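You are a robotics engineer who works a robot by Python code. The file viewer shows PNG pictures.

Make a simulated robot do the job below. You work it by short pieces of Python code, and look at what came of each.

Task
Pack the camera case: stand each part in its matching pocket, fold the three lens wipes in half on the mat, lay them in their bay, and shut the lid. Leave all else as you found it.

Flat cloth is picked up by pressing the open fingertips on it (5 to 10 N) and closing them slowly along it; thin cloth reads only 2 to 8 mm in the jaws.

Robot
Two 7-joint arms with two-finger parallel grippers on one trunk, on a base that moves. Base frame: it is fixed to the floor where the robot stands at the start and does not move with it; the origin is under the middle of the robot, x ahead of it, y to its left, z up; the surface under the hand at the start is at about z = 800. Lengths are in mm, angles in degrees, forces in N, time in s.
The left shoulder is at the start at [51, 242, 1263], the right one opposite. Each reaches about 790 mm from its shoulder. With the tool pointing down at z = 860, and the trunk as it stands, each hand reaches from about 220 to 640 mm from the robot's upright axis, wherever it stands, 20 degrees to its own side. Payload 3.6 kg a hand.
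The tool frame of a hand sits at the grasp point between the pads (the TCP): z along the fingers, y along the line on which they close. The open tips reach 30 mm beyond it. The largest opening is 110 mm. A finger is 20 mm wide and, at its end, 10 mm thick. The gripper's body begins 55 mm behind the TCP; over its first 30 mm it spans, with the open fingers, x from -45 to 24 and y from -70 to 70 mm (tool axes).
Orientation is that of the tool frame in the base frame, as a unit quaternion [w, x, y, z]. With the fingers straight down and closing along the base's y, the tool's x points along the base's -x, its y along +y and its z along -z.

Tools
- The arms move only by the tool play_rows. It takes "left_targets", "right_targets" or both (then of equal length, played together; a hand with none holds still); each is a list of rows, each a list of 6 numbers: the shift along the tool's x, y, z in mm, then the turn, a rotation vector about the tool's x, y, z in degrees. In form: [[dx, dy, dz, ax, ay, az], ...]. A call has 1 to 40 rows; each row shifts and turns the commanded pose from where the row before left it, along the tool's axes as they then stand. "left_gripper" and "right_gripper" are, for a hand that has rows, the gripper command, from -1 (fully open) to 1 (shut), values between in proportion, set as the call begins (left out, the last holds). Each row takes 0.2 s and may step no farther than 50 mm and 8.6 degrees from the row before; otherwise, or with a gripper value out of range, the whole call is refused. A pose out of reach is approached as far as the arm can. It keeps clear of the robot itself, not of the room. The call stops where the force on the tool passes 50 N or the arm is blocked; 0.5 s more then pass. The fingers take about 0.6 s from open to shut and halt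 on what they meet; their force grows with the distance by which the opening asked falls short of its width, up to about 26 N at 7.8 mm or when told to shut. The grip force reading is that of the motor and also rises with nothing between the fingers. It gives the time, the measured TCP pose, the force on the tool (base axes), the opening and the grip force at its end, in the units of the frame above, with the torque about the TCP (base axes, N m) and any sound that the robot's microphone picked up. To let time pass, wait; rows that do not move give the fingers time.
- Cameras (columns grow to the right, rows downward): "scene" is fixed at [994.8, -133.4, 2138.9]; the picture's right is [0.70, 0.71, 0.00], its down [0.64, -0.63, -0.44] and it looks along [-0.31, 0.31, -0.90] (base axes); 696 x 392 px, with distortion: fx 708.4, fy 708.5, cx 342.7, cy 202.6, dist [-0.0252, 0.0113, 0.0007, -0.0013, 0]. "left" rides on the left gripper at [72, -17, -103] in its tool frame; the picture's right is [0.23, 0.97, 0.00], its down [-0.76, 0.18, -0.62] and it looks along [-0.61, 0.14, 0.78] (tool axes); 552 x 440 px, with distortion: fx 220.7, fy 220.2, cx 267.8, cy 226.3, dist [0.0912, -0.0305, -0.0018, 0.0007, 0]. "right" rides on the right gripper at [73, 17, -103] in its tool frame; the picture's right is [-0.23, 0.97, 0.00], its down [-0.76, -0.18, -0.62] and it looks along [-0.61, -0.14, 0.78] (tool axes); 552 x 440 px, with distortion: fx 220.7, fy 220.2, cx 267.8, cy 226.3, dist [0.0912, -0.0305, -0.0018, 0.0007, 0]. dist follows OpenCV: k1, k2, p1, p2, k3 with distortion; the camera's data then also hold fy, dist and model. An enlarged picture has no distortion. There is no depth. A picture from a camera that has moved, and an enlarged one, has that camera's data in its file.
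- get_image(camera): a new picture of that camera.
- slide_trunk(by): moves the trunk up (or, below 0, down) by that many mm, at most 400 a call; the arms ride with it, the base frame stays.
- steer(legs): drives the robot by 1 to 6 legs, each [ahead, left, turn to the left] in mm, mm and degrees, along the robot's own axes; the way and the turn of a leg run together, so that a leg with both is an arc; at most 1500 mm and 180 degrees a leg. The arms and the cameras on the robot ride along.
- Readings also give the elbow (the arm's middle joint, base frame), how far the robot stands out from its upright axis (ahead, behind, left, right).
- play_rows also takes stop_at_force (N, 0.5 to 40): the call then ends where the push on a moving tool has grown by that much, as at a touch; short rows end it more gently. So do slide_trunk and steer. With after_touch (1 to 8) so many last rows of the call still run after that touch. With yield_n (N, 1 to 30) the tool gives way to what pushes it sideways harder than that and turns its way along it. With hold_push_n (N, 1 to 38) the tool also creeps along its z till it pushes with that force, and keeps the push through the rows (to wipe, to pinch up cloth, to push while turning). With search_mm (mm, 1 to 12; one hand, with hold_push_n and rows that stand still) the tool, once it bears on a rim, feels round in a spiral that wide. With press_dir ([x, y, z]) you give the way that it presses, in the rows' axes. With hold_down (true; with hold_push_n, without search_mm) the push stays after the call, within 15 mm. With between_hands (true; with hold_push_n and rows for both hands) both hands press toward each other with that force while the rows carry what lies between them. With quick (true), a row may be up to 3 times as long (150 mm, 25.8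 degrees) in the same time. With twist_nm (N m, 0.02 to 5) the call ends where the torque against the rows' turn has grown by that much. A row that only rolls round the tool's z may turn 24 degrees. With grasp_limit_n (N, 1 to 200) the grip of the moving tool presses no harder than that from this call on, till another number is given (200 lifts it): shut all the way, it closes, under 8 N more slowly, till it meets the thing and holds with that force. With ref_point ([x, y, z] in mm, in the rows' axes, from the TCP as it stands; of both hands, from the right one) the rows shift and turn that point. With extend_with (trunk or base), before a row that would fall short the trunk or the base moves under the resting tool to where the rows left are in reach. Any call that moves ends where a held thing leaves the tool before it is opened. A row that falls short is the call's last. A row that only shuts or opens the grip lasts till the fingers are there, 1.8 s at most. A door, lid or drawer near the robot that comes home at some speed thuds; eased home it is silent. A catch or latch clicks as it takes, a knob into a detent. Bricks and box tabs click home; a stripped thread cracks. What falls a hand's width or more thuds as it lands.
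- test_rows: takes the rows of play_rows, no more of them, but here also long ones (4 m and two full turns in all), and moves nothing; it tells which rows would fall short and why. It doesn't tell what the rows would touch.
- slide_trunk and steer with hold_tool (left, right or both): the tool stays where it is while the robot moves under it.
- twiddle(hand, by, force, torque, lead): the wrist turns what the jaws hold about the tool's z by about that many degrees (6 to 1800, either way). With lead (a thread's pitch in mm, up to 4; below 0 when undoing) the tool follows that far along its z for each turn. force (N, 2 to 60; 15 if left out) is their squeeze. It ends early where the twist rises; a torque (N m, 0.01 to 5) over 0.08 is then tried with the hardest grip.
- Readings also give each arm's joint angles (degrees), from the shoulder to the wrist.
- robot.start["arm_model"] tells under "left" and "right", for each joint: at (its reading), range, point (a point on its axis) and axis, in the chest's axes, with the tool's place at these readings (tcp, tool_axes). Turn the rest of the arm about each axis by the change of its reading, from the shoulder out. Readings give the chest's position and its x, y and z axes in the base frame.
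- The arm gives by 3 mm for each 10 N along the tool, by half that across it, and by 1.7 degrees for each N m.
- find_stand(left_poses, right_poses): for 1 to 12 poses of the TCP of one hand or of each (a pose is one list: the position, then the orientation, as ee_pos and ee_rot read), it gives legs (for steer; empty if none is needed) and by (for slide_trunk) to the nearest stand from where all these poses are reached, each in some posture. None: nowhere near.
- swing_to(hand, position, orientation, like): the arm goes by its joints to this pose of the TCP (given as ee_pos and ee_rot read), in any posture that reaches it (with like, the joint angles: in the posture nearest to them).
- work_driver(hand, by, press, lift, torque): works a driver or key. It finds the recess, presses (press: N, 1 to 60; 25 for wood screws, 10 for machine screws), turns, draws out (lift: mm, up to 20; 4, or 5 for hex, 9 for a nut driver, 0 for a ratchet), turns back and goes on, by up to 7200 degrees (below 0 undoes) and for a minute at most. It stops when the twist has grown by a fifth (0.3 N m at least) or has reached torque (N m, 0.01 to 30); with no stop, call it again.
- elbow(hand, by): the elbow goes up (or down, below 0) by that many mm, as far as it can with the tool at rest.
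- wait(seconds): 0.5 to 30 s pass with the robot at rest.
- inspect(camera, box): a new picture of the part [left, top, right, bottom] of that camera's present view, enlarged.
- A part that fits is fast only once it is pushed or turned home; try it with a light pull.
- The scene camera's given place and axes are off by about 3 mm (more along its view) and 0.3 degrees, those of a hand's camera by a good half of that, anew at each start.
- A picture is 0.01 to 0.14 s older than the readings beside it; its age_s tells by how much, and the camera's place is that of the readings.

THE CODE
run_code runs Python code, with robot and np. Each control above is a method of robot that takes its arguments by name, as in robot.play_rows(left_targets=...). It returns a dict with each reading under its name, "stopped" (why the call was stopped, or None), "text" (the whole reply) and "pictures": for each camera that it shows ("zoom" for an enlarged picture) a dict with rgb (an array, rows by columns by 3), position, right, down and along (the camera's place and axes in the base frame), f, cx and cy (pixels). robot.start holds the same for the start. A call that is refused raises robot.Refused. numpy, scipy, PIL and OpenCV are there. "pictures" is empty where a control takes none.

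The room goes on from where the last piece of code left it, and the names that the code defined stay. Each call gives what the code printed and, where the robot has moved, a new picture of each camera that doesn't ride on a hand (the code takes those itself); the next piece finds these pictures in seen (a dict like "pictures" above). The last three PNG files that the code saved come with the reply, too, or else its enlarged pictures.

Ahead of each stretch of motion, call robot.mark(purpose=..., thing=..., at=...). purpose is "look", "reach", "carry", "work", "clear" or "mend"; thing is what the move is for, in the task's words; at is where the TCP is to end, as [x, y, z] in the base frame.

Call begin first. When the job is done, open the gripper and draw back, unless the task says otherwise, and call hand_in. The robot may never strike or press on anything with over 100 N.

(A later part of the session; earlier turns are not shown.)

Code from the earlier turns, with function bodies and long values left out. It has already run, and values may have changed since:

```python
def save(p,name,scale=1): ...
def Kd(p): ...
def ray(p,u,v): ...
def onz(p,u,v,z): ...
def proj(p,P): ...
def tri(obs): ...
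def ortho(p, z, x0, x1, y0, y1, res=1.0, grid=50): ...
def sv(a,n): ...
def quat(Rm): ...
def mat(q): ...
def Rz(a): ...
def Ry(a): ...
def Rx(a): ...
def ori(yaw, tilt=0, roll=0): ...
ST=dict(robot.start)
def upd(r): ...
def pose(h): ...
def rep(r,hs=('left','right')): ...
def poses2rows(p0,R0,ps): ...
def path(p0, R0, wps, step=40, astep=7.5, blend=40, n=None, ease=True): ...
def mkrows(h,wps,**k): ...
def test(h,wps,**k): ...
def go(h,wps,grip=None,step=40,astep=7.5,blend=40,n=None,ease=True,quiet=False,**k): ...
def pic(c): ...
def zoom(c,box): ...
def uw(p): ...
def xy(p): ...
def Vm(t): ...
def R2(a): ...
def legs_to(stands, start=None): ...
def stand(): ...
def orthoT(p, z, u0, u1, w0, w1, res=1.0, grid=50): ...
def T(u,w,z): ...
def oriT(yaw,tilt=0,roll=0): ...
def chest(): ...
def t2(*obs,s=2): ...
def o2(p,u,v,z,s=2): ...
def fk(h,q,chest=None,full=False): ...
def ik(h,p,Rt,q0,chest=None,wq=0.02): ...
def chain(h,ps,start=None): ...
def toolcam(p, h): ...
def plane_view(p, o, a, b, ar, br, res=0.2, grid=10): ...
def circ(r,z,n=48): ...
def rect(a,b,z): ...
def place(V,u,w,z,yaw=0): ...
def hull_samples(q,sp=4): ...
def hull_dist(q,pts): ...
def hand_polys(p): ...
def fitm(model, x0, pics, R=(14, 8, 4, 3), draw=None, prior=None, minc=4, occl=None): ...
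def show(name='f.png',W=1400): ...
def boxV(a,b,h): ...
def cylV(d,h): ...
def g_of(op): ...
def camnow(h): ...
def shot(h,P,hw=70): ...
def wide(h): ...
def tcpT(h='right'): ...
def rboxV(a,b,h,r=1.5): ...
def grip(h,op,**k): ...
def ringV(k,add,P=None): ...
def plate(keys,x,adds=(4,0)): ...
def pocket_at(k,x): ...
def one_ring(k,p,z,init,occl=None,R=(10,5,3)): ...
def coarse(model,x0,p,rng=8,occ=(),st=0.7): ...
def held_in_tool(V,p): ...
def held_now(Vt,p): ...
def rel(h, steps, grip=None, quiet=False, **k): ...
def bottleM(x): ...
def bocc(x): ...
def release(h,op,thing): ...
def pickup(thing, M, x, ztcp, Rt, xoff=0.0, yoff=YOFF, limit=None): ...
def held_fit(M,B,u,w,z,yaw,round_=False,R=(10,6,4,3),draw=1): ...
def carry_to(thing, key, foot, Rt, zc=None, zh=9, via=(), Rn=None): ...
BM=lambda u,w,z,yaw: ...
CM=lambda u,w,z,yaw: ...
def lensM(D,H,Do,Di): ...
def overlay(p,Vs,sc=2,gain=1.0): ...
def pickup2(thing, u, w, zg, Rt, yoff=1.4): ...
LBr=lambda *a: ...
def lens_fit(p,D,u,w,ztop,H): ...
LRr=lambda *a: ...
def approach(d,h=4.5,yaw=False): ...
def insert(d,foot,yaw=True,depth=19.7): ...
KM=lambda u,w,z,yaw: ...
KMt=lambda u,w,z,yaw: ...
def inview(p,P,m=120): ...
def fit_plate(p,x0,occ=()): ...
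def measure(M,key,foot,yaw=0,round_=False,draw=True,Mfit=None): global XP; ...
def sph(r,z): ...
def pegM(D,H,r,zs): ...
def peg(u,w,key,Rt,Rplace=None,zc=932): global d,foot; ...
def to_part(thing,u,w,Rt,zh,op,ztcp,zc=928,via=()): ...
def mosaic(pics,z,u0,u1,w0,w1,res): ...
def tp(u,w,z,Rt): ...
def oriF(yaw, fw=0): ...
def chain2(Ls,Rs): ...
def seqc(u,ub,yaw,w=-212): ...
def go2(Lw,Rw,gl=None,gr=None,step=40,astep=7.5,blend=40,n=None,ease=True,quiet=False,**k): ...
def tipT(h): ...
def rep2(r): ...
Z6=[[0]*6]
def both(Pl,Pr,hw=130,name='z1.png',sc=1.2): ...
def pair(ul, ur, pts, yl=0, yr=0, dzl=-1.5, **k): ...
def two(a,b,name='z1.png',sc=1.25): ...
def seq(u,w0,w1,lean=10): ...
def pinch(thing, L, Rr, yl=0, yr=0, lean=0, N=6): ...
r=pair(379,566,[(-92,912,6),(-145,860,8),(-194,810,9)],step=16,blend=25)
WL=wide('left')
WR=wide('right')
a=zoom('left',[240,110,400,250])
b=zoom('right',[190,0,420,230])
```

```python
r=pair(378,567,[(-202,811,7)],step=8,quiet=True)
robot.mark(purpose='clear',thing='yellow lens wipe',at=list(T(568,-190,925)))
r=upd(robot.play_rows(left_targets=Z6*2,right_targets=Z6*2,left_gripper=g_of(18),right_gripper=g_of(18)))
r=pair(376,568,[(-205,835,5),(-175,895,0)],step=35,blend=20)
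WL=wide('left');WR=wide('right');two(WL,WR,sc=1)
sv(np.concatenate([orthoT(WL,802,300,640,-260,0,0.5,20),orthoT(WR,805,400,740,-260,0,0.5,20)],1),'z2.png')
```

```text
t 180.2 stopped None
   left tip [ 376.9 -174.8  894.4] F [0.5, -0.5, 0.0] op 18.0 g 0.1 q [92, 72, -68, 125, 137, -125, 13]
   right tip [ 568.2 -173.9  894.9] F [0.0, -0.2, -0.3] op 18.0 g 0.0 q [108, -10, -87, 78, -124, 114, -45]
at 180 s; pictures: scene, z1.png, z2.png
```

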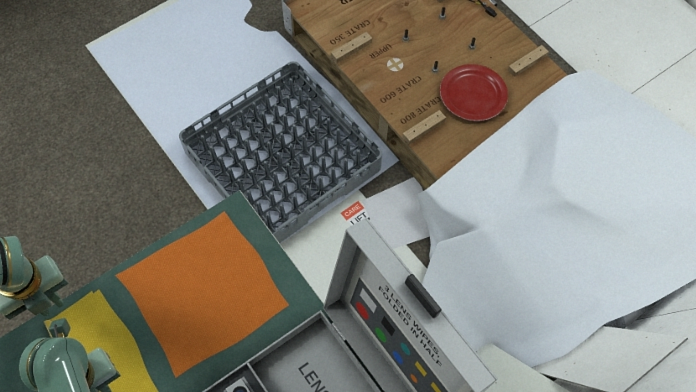

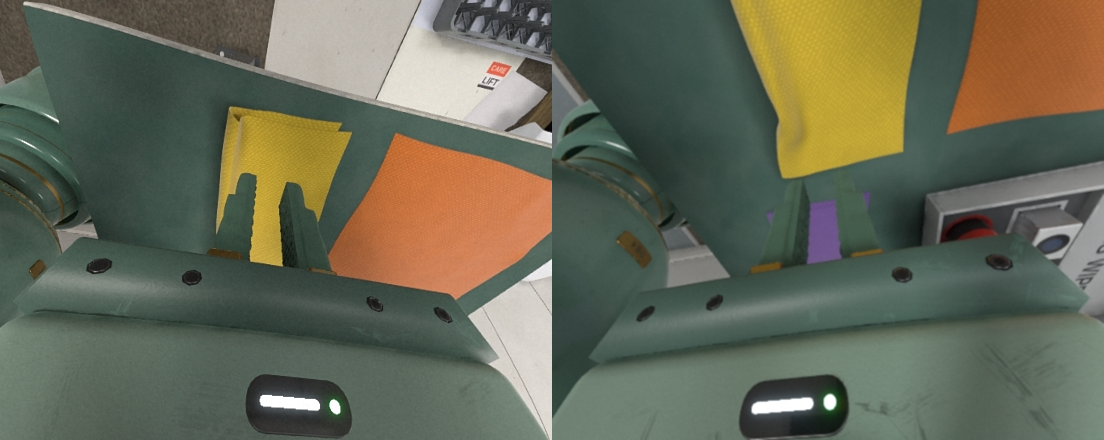

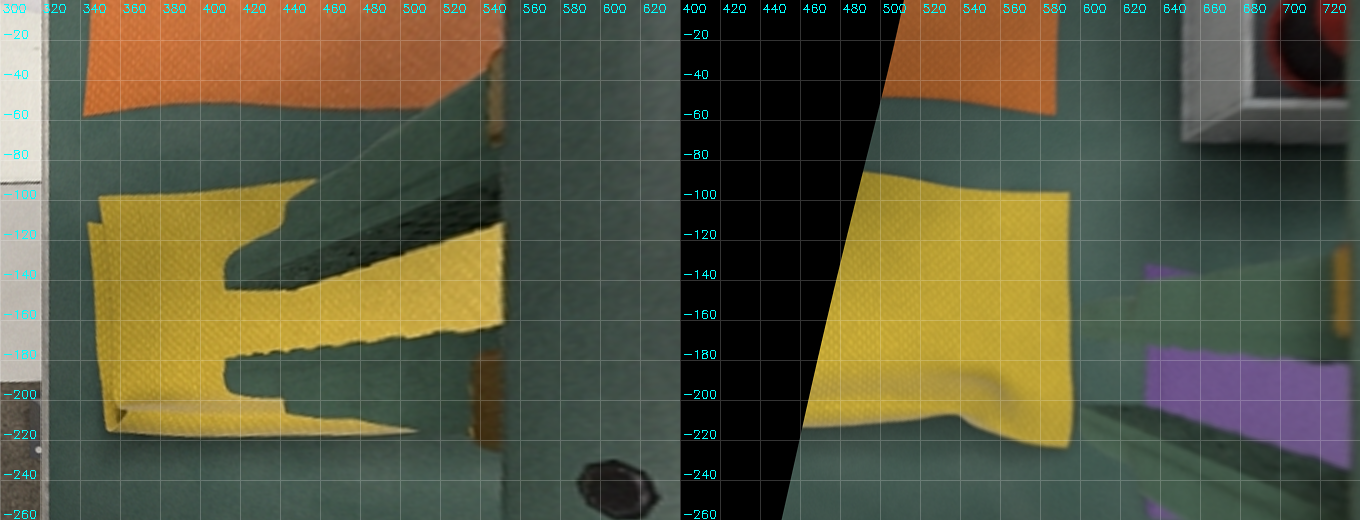

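```python
a=zoom('left',[205,90,365,220]);b=zoom('right',[160,0,380,200]);two(a,b)
ZS=zoom('scene',[0,270,180,392]);save(ZS,'z2.png')
for st in [(600,-570,92),(610,-570,96),(590,-575,94)]:
    for h,s in(('L',1),('R',-1)):
        sh=np.array(st[:2])+R2(st[2])@[133,242*s]
        print(st,h,np.round(sh),[round(float(np.linalg.norm(sh-[(376 if s>0 else 568),w]))) for w in(73,90,-45)],end=' | ')
    print('leg',round(float(np.linalg.norm(np.array(st[:2])-[385,-360]))),round(float(np.linalg.norm(np.array(st[:2])-[385,-290]))))
```

```text
(600, -570, 92) L [ 354. -446.] [519, 536, 401] | (600, -570, 92) R [ 837. -429.] [569, 584, 469] | leg 301 353
(610, -570, 96) L [ 355. -463.] [536, 553, 419] | (610, -570, 96) R [ 837. -412.] [555, 570, 455] | leg 308 359
(590, -575, 94) L [ 339. -459.] [533, 550, 416] | (590, -575, 94) R [ 822. -425.] [559, 575, 458] | leg 297 351
at 180 s; pictures: z1.png, z2.png
```

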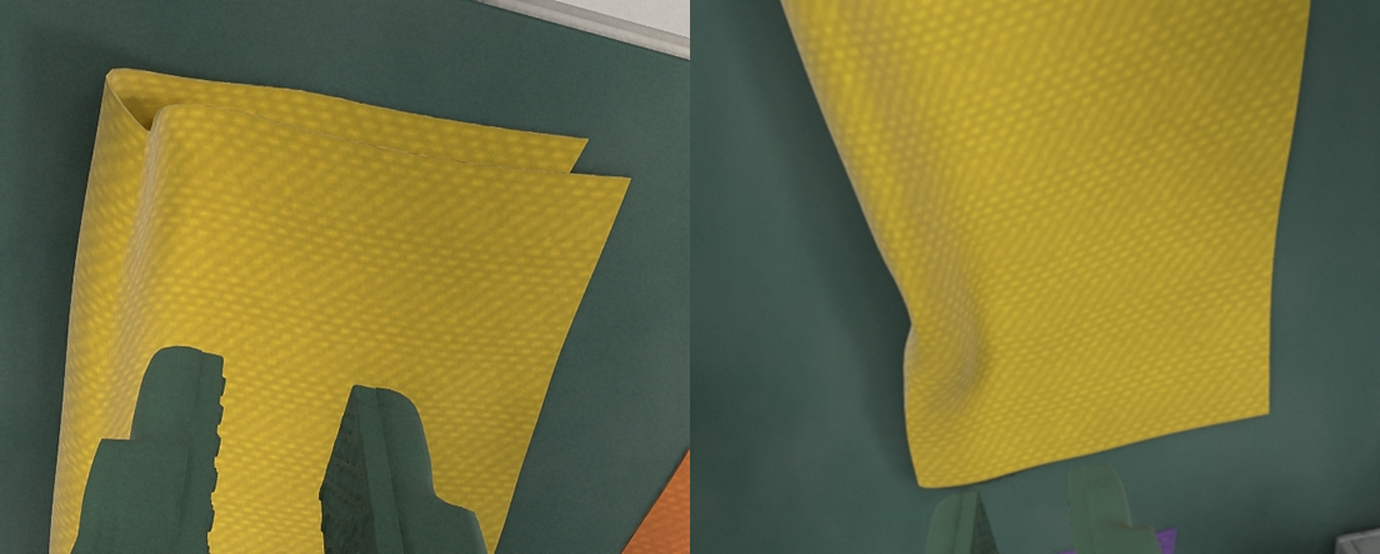

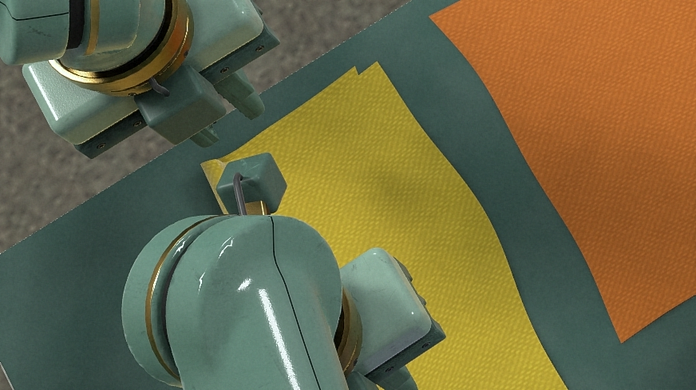

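```python
legs,tr=legs_to([(618,-579,96)]);print(legs)
robot.mark(purpose='reach',thing='orange lens wipe',at=list(T(568,73,832)))
r=upd(robot.steer(legs=legs));print(r['stopped'],stand(),chest());rep2(r)
def seq(u): return [tp(u,73,890,oriF(0)),tp(u,73,800,oriF(0)),tp(u,80,870,oriF(0)),tp(u,95,936,oriF(0,12)),tp(u,20,870,oriF(0,18)),tp(u,-45,812,oriF(0,22)),tp(u,-45,890,oriF(0))]
t=chain2(seq(376),seq(568));print(t[:600])
if t.startswith('every'):
    r=pair(375,569,[(73,890,0)],gl=g_of(40),gr=g_of(40))
    WL=wide('left');WR=wide('right')
    sv(np.concatenate([orthoT(WL,801,290,690,-110,250,0.6,20),orthoT(WR,805,400,800,-110,250,0.6,20)],1),'z1.png')
```

```text
[[53.94105153824668, 34.933822871315655, 11.599999999999994]]
None [ 619.4 -580.6   96.3] (array([94. ,  0.2]), np.float64(1083.1), 14.8)
t 181.7 stopped None
   left tip [ 254.1 -188.4  894.1] F [0.6, -0.2, -0.1] op 18.0 g 0.0 q [92, 72, -68, 125, 136, -125, 12]
   right tip [ 441.4 -147.8  895.1] F [0.1, -0.5, -0.1] op 18.0 g 0.0 q [108, -10, -87, 78, -124, 114, -45]
every row is in reach
t 184.5 stopped None
   left tip [374.6  72.9 888.3] F [0.4, -0.7, 0.1] op 40.2 g 0.1 q [98, 16, -66, 51, 117, -129, -18]
   right tip [569.2  72.7 890.2] F [0.0, -0.3, -0.4] op 39.9 g 0.1 q [110, -4, -95, 38, -119, 111, -78]
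at 185 s; pictures: scene, z1.png
```

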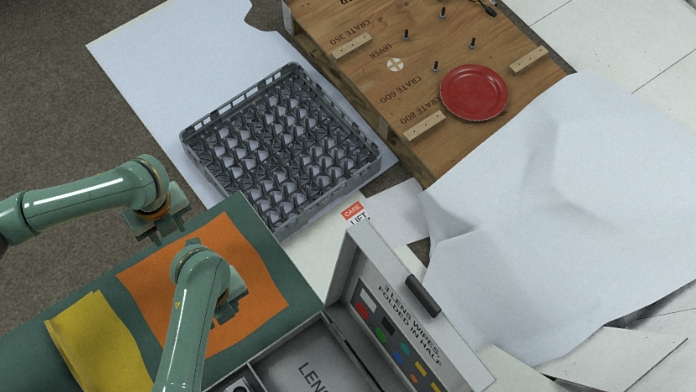

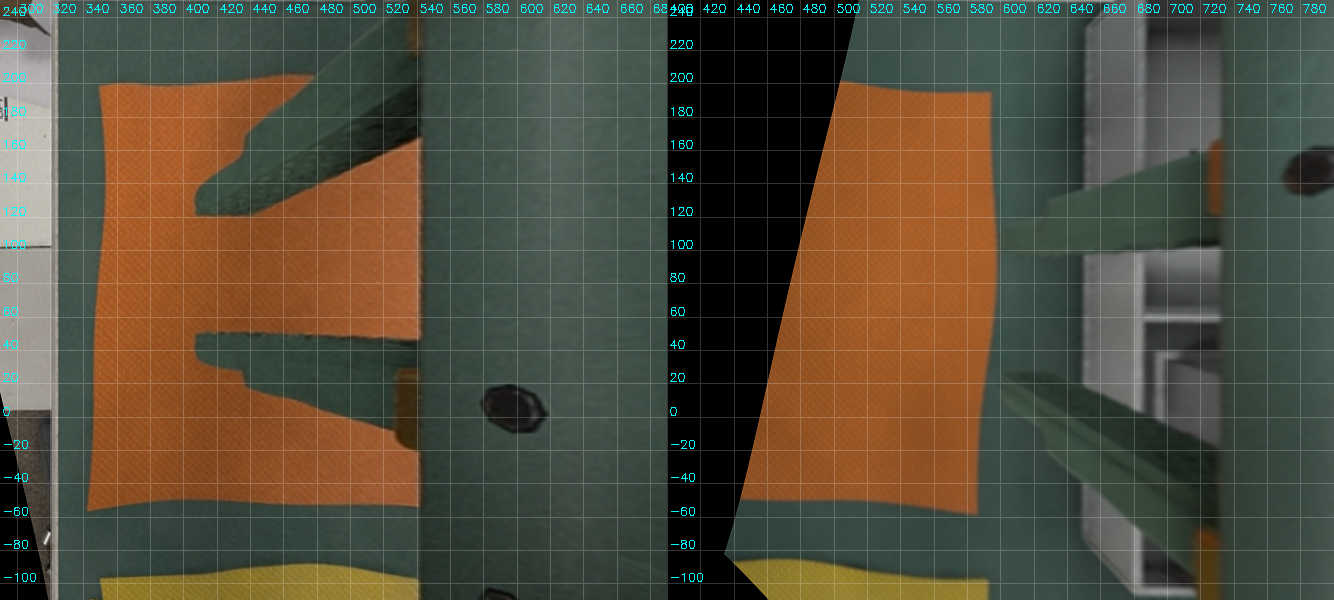

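```python
def pinch(thing,L,Rr,yl=0,yr=0,lean=0,N=6):
    go2([tp(*L,oriF(yl,lean))],[tp(*Rr,oriF(yr,lean))],step=30,quiet=True)
    robot.mark(purpose='work',thing=thing,at=list(pose('right')[0]-[0,0,4]))
    for i in range(3):
        r=upd(robot.play_rows(left_targets=Z6*(6 if i==0 else 3),right_targets=Z6*(6 if i==0 else 3),hold_push_n=N))
        if min(ST['left_contact_force'][2],ST['right_contact_force'][2])>N-2.2: break
    rep2(r)
    r=upd(robot.play_rows(left_targets=Z6*8,right_targets=Z6*8,hold_push_n=N,grasp_limit_n=7.5,left_gripper=1,right_gripper=1));rep2(r)
    return both(T(*L),T(*Rr),sc=1)
a,b=pinch('orange lens wipe',(375,74,803.5),(569,69.5,805.5))
```

```text
t 187.1 stopped None
   left tip [374.7  74.  801.1] F [-1.2, -0.1, 6.2] op 39.9 g 0.1 q [90, 14, -66, 48, 104, -116, -27]
   right tip [569.   69.4 802.5] F [0.7, -1.3, 6.3] op 39.9 g 0.0 q [101, -4, -95, 39, -120, 101, -72]
t 193.7 stopped None
   left tip [375.1  74.1 801.1] F [1.5, 0.4, 5.3] op 0.0 g 1.4 q [90, 14, -66, 48, 104, -117, -27]
   right tip [568.1  68.8 802.4] F [-1.1, 0.8, 7.0] op 6.6 g 5.0 q [101, -3, -95, 40, -120, 100, -72]
at 194 s; pictures: scene, z1.png
```

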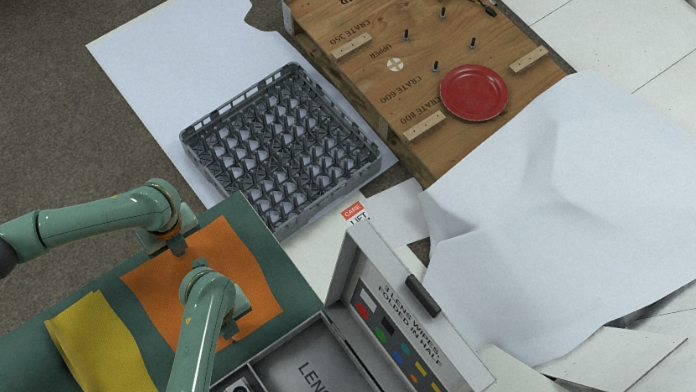

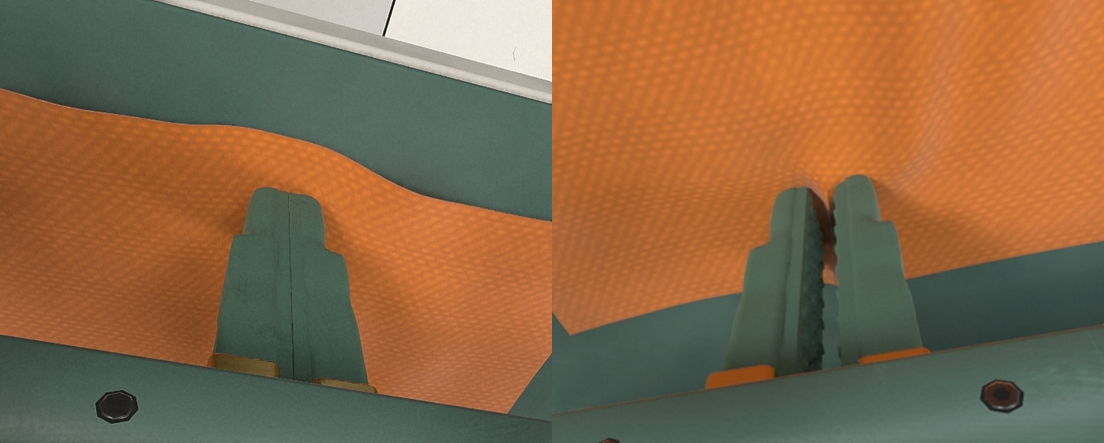

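```python
r=upd(robot.play_rows(right_targets=Z6*3,hold_push_n=6,grasp_limit_n=20,right_gripper=1))
robot.mark(purpose='mend',thing='orange lens wipe',at=list(T(373,74,832)))
rel('left',[(0,0,6),(0,0,4)],quiet=True)
r=rel('left',[(-1,0,0),(-1,0,0)],grip=g_of(48),quiet=True);rep2(r)
WL=wide('left');WR=wide('right');two(WL,WR,sc=1)
sv(orthoT(WL,801,300,520,-90,230,0.4,20),'z2.png')
```

```text
t 196.7 stopped None
   left tip [373.2  74.  807.4] F [0.5, -0.5, 0.0] op 48.3 g 0.0 q [90, 14, -65, 48, 105, -118, -27]
   right tip [568.3  69.  802.5] F [-0.9, 0.1, 5.5] op 2.1 g 25.8 q [101, -3, -95, 39, -119, 101, -72]
at 197 s; pictures: scene, z1.png, z2.png
```

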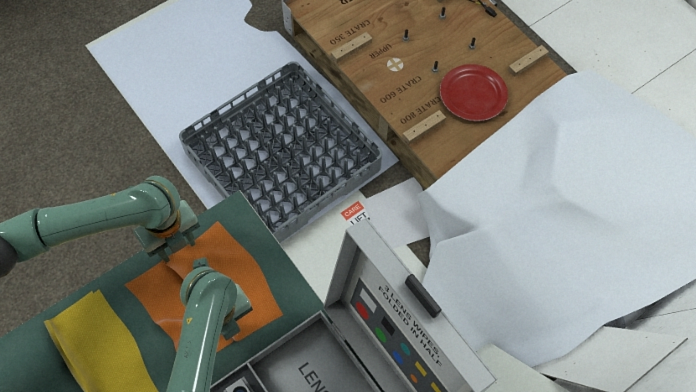

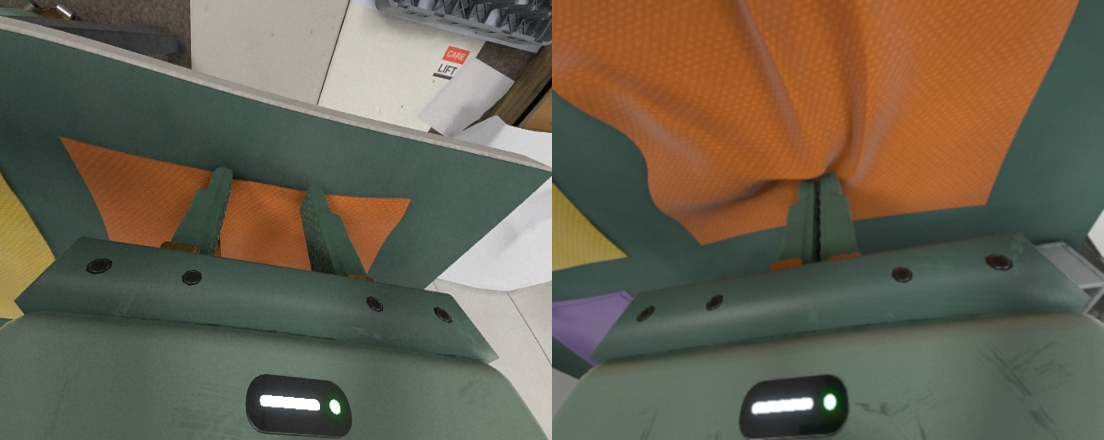

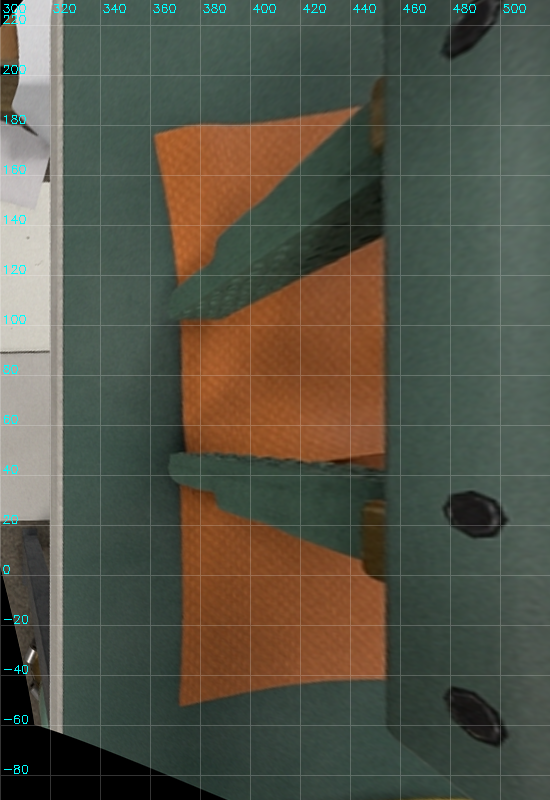

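```python
ZS=zoom('scene',[100,205,300,365]);save(ZS,'z2.png',1.5)
a=shot('left',T(400,65,803),110);save(a,'z1.png',1.5)
sv(orthoT(WR,805,440,640,-90,230,0.4,20),'z3.png')
```

```text
at 197 s; pictures: z2.png, z1.png, z3.png
```

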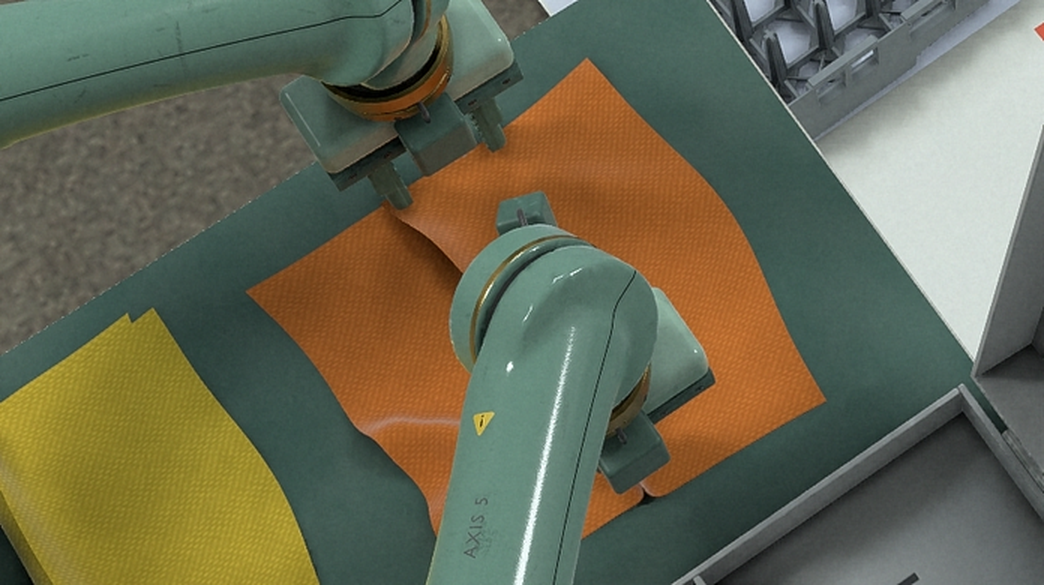

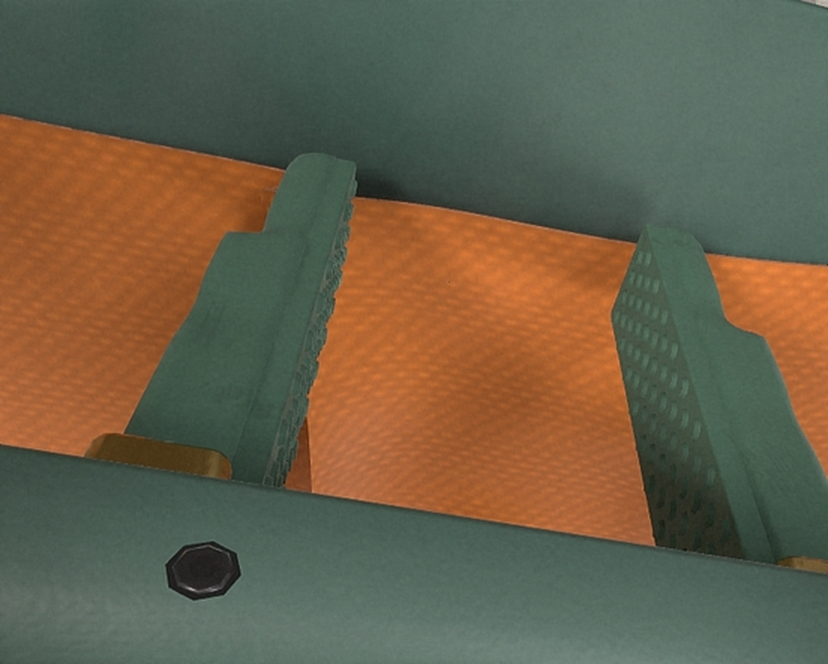

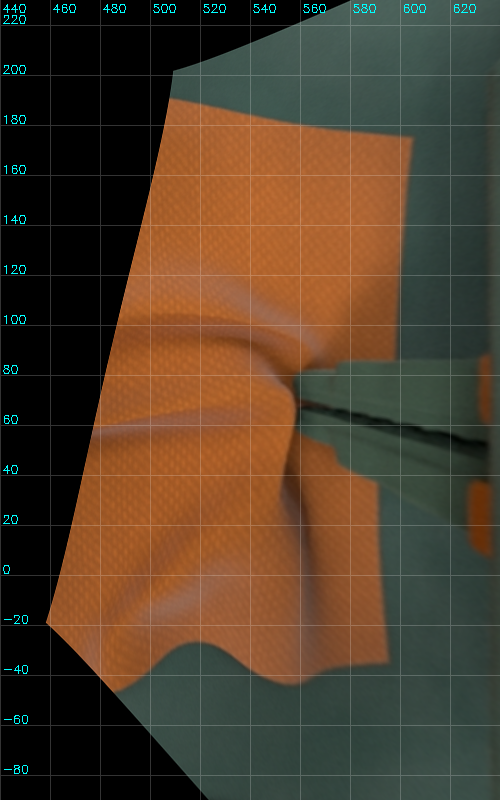

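```python
robot.mark(purpose='mend',thing='orange lens wipe',at=list(T(398,63,832)))
go('left',[tp(373,72,818,oriF(0)),tp(398,63,818,oriF(0)),tp(398,63,803.5,oriF(0))],grip=g_of(54),step=15,blend=8,quiet=True)
r=upd(robot.play_rows(left_targets=Z6*6,hold_push_n=6));rep2(r)
r=upd(robot.play_rows(left_targets=Z6*8,hold_push_n=6,grasp_limit_n=7.5,left_gripper=1));rep2(r)
WL=wide('left');a=shot('left',T(400,65,803),110);two(WL,{'rgb':a['rgb'][:440]},sc=1.1)
```

```text
t 199.6 stopped None
   left tip [398.2  63.5 801. ] F [-1.5, -0.4, 5.2] op 54.3 g 0.1 q [89, 14, -66, 54, 106, -118, -21]
   right tip [568.3  69.1 802.5] F [-0.7, 0.6, 5.7] op 2.1 g 25.5 q [101, -3, -95, 39, -119, 100, -72]
t 205.2 stopped None
   left tip [398.9  62.7 800.8] F [0.4, -5.3, 7.3] op 2.4 g 5.2 q [89, 14, -66, 54, 106, -118, -21]
   right tip [568.5  68.9 802.5] F [-1.4, 1.8, 3.3] op 1.8 g 25.5 q [101, -4, -95, 39, -119, 101, -73]
at 205 s; pictures: scene, z1.png
```

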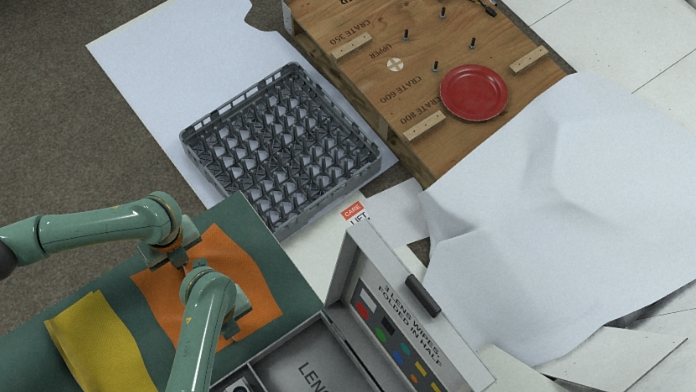

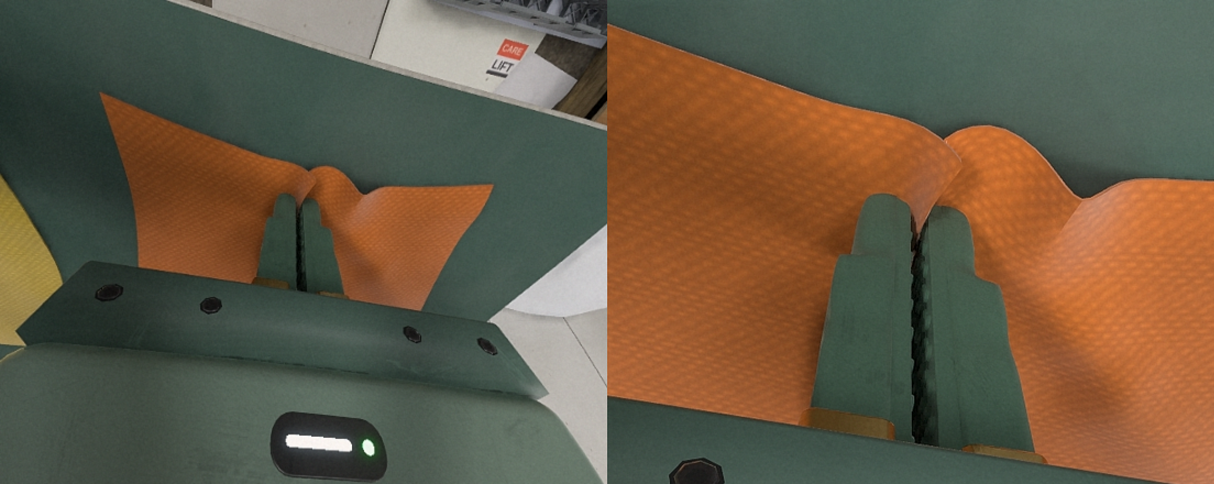

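```python
print(o2(WL,102,93,801,1.1),o2(WL,493,185,801,1.1))
robot.mark(purpose='work',thing='orange lens wipe',at=list(T(568,-45,842)))
r=go2([tp(394,67,830,oriF(0)),tp(385,80,885,oriF(0,6)),tp(383,95,935,oriF(0,12))],[tp(568,70,831,oriF(0)),tp(568,80,886,oriF(0,6)),tp(568,95,937,oriF(0,12))],gl=1,gr=1,grasp_limit_n=20,step=24,blend=20)
WL=wide('left');WR=wide('right');a=zoom('left',[215,70,345,200]);b=zoom('right',[170,0,360,200]);two(a,b)
ZS=zoom('scene',[100,190,300,350]);save(ZS,'z2.png',1.5)
```

```text
[362.6 -33.7 801. ] [360.3 168.4 801. ]
t 207.1 stopped None
   left tip [382.6  95.3 932.4] F [1.3, -0.8, -0.1] op 1.8 g 25.2 q [99, 18, -63, 60, 108, -123, -17]
   right tip [568.   95.3 934.4] F [-0.7, -0.3, 0.2] op 1.8 g 25.9 q [115, 0, -95, 49, -121, 104, -68]
at 209 s; pictures: scene, z1.png, z2.png
```

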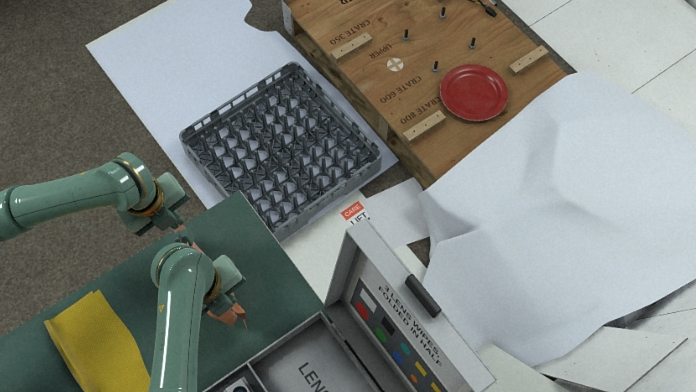

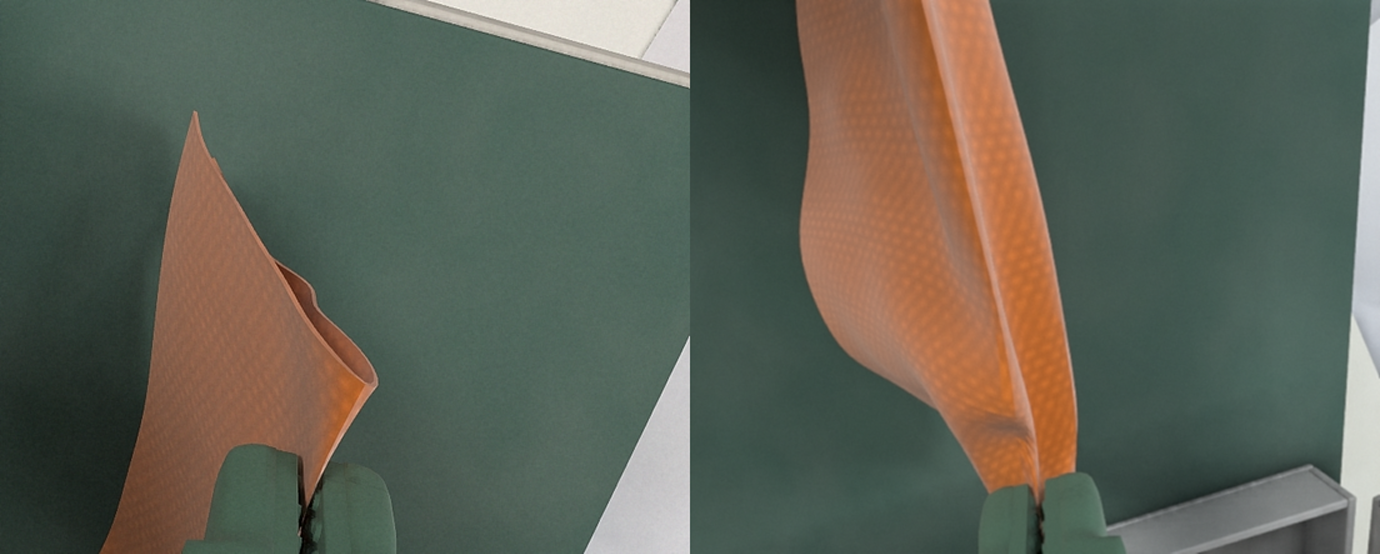

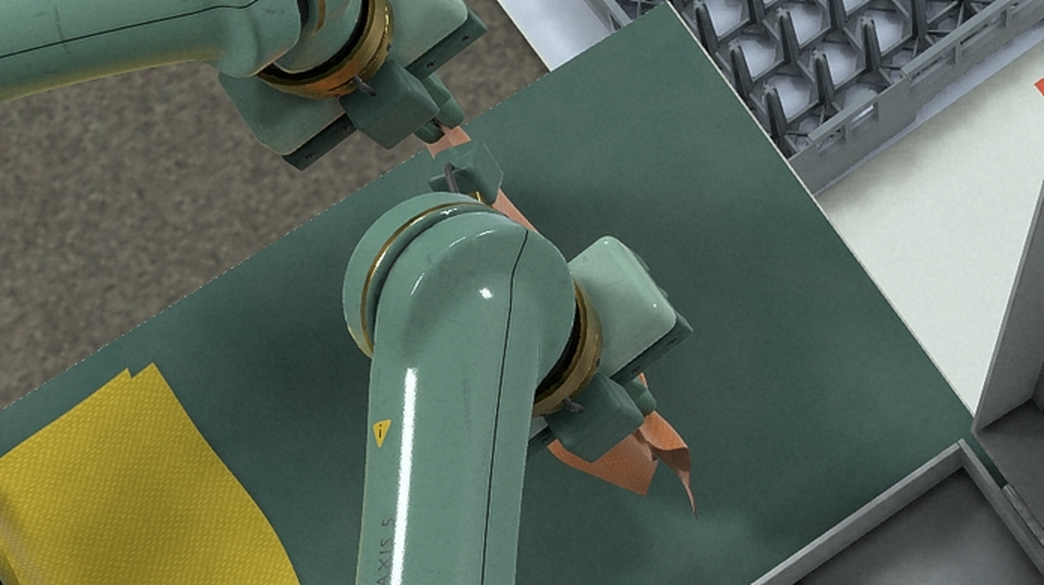

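```python
r=pair(382,568,[(60,912,15),(5,860,20),(-50,813,22)],step=16,blend=25)
WL=wide('left');WR=wide('right');a=zoom('left',[240,100,410,250]);b=zoom('right',[190,0,420,230]);two(a,b,'z1.png',1.2)
ZS=zoom('scene',[80,220,280,380]);save(ZS,'z2.png',1.3)
```

```text
t 212.5 stopped None
   left tip [381.5 -50.2 811.2] F [2.1, -1.7, 2.0] op 1.8 g 26.2 q [76, 44, -66, 116, 88, -109, 3]
   right tip [567.7 -49.9 813.7] F [-2.3, -0.5, 3.4] op 1.8 g 26.1 q [105, 12, -101, 103, -145, 99, -20]
at 213 s; pictures: scene, z1.png, z2.png
```

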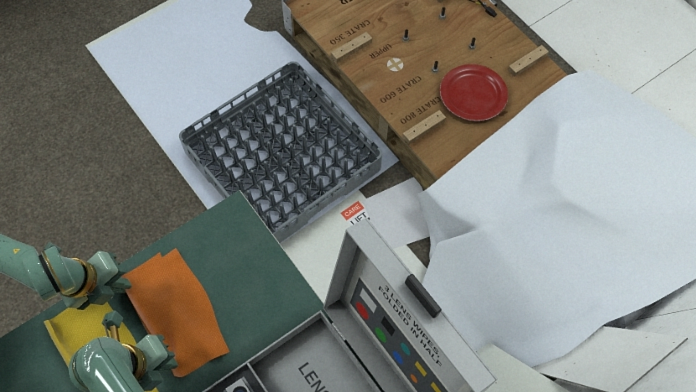

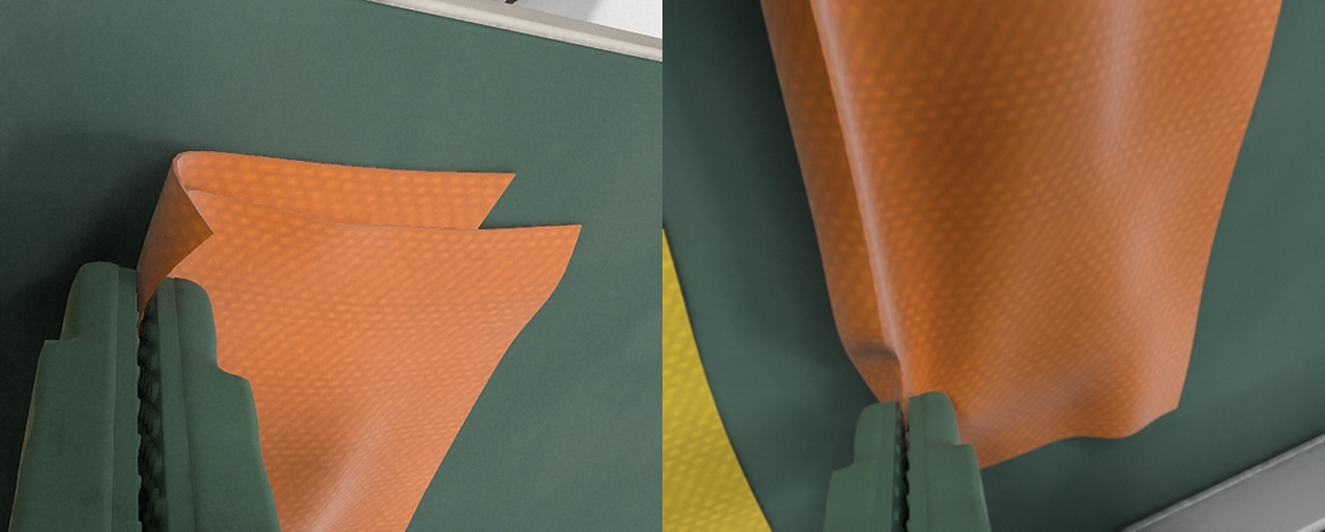

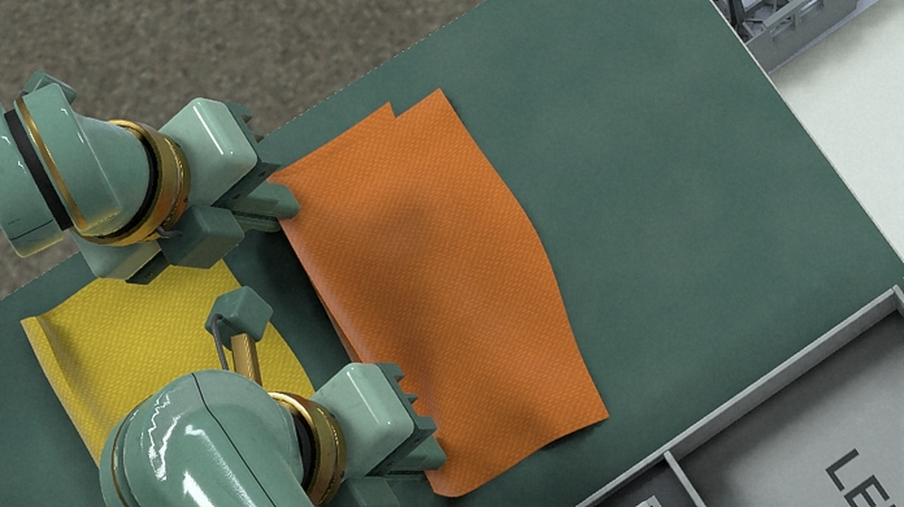

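```python
robot.mark(purpose='mend',thing='orange lens wipe',at=list(T(568,-55,842)))
def sq(u): return [tp(u,*a[:2],oriF(0,a[2])) for a in[(40,925,20),(100,950,25),(150,940,30),(128,908,29),(70,893,26),(-45,813,22)]]
t=chain2(sq(384),sq(567));print(t[:400])
if t.startswith('every'):
    r=pair(384,567,[(40,925,20),(100,950,25),(150,942,30)],step=30,blend=30,quiet=True)
    WL=wide('left');WR=wide('right');two(WL,WR,'z3.png',1)
    r=pair(384,567,[(128,908,29),(70,895,26)],step=16,blend=20)
    WL=wide('left');WR=wide('right');two(WL,WR,'z1.png',1.25)
    ZS=zoom('scene',[80,200,300,380]);save(ZS,'z2.png',1.3)
```

```text
every row is in reach
t 219.1 stopped None
   left tip [384.8  70.3 894.6] F [0.5, -0.2, 0.0] op 1.8 g 25.5 q [88, 30, -62, 90, 90, -109, -11]
   right tip [566.5  70.8 894.8] F [0.1, -0.5, 0.9] op 1.8 g 25.4 q [111, 9, -97, 78, -136, 95, -41]
at 219 s; pictures: scene, z3.png, z1.png, z2.png
```

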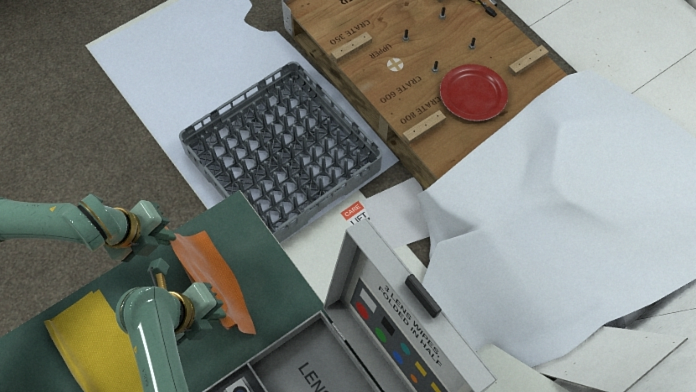

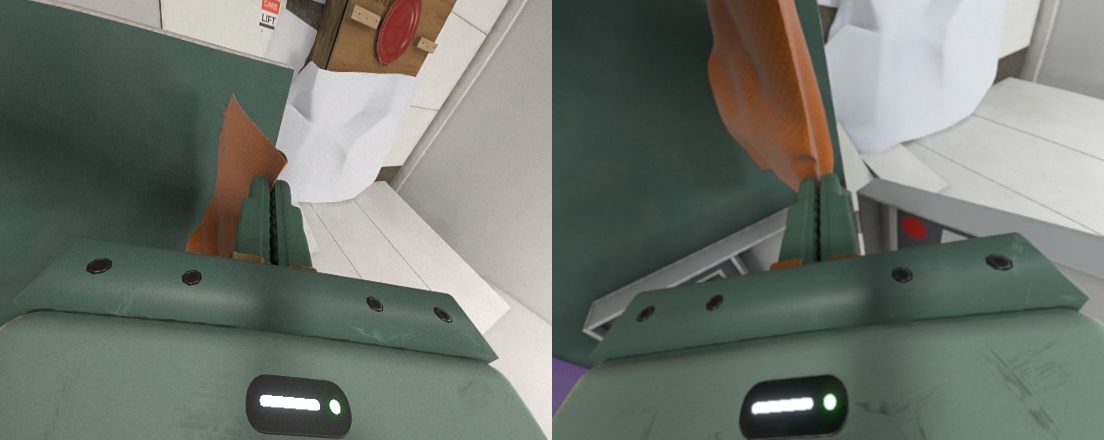

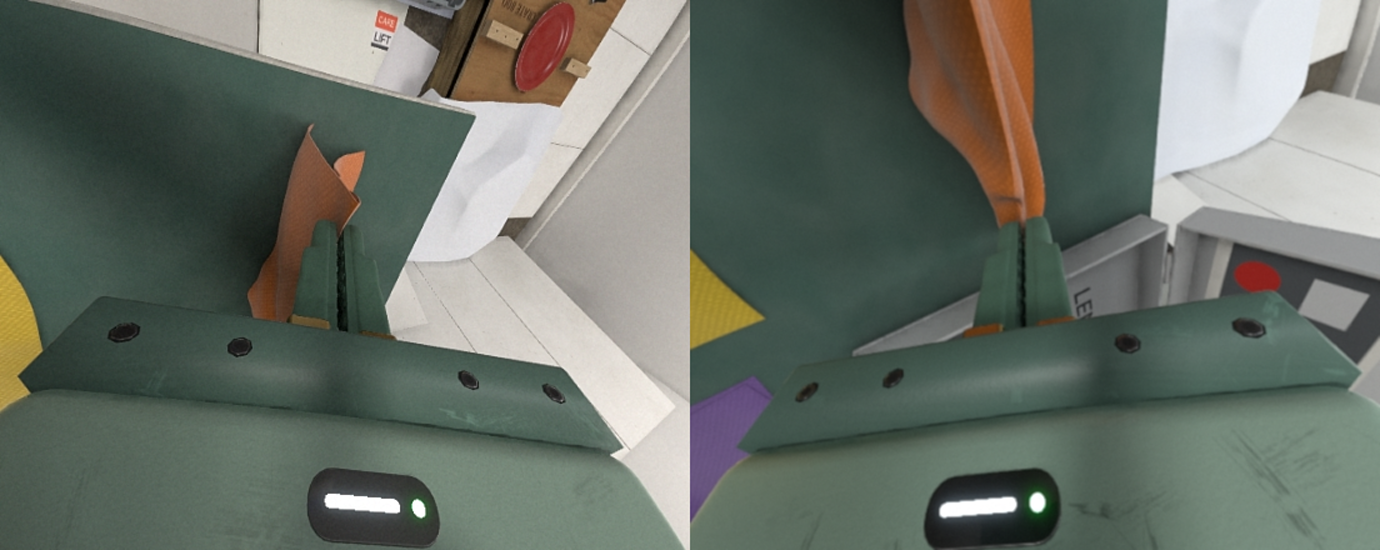

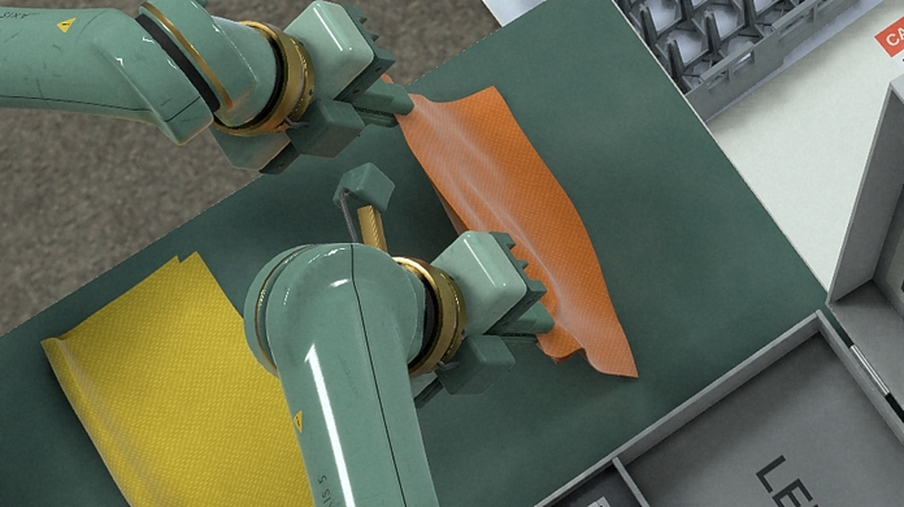

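```python
a=zoom('left',[180,80,330,260]);b=zoom('right',[150,0,330,200]);two(a,b)
print('near corner',[o2(WL,310,125,z,1.25) for z in(801,815)],'far corner',o2(WL,364,152,801,1.25))
print('fold end',[o2(WL,360,200,z,1.25) for z in(885,895,905)])
ZS2=zoom('scene',[190,280,280,350]);save(ZS2,'z2.png',1.3)
sv(orthoT(ZS,803,320,660,-120,200,0.4,20),'z3.png')
```

```text
near corner [array([352.5,  88.7, 801. ]), array([349.7,  82.3, 815. ])] far corner [365.1 139.6 801. ]
fold end [array([367.6,  86.7, 885. ]), array([363.1,  79.2, 895. ]), array([358.5,  71.7, 905. ])]
at 219 s; pictures: z1.png, z2.png, z3.png
```

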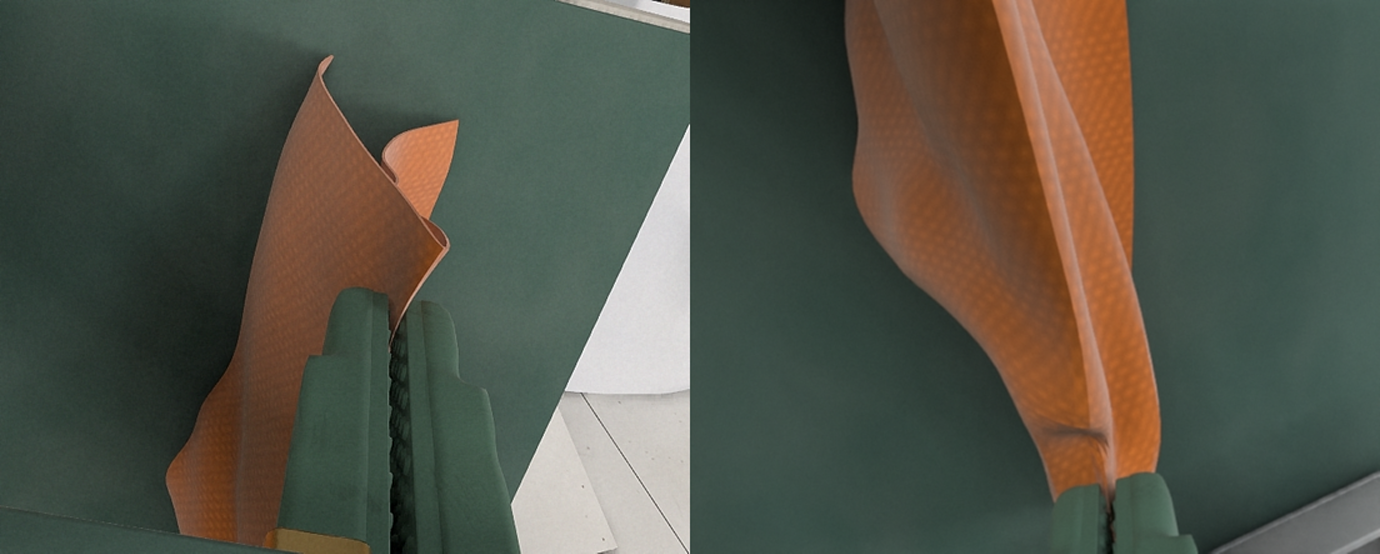

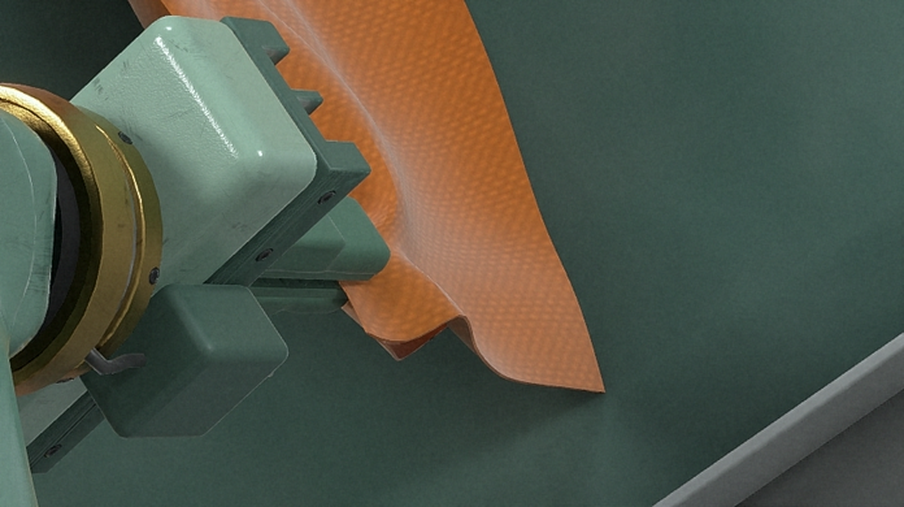

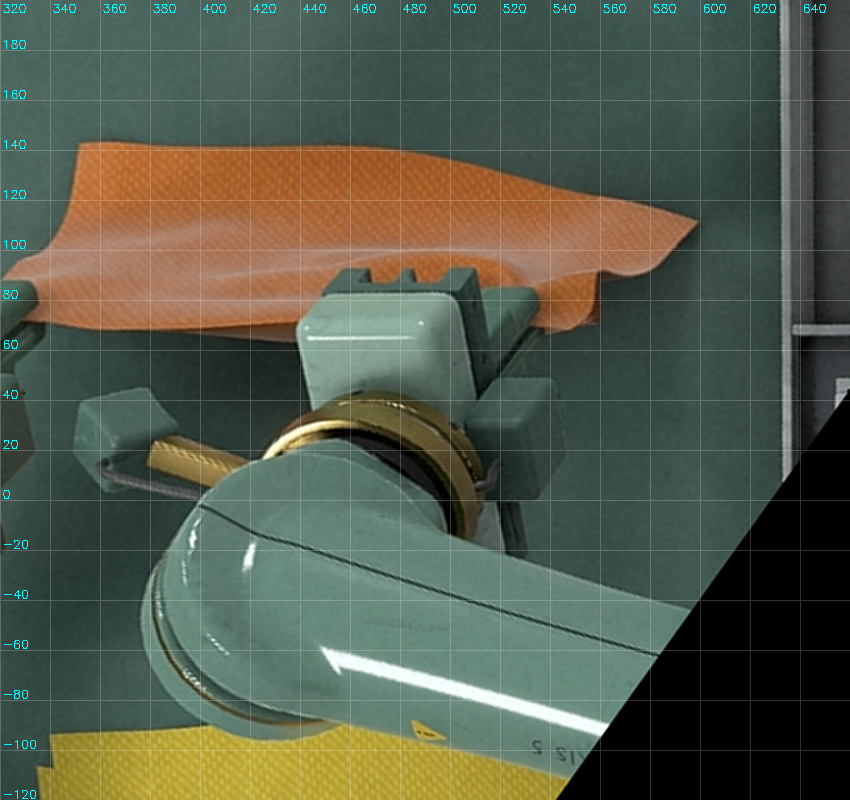

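```python
pts1=[(110,940,30),(205,945,42)];pts2=[(180,895,40),(150,884,36),(50,880,26)]
def sq(u): return [tp(u,*a[:2],oriF(0,a[2])) for a in pts1+pts2+[(-45,813,22)]]
t=chain2(sq(383),sq(568));print(t[:400])
if t.startswith('every'):
    r=pair(383,568,pts1+pts2,step=24,blend=25)
    WL=wide('left');WR=wide('right');a=zoom('left',[160,80,360,260]);b=zoom('right',[130,0,370,220]);two(a,b)
    ZS=zoom('scene',[80,200,300,380]);save(ZS,'z2.png',1.3)
```

```text
every row is in reach
t 222.8 stopped None
   left tip [382.7  49.2 878. ] F [2.1, -0.4, 0.0] op 1.8 g 25.9 q [84, 33, -61, 96, 90, -110, -8]
   right tip [568.2  50.1 879.6] F [-1.2, -0.4, 0.9] op 1.8 g 25.6 q [111, 11, -98, 85, -139, 95, -36]
at 223 s; pictures: scene, z1.png, z2.png
```

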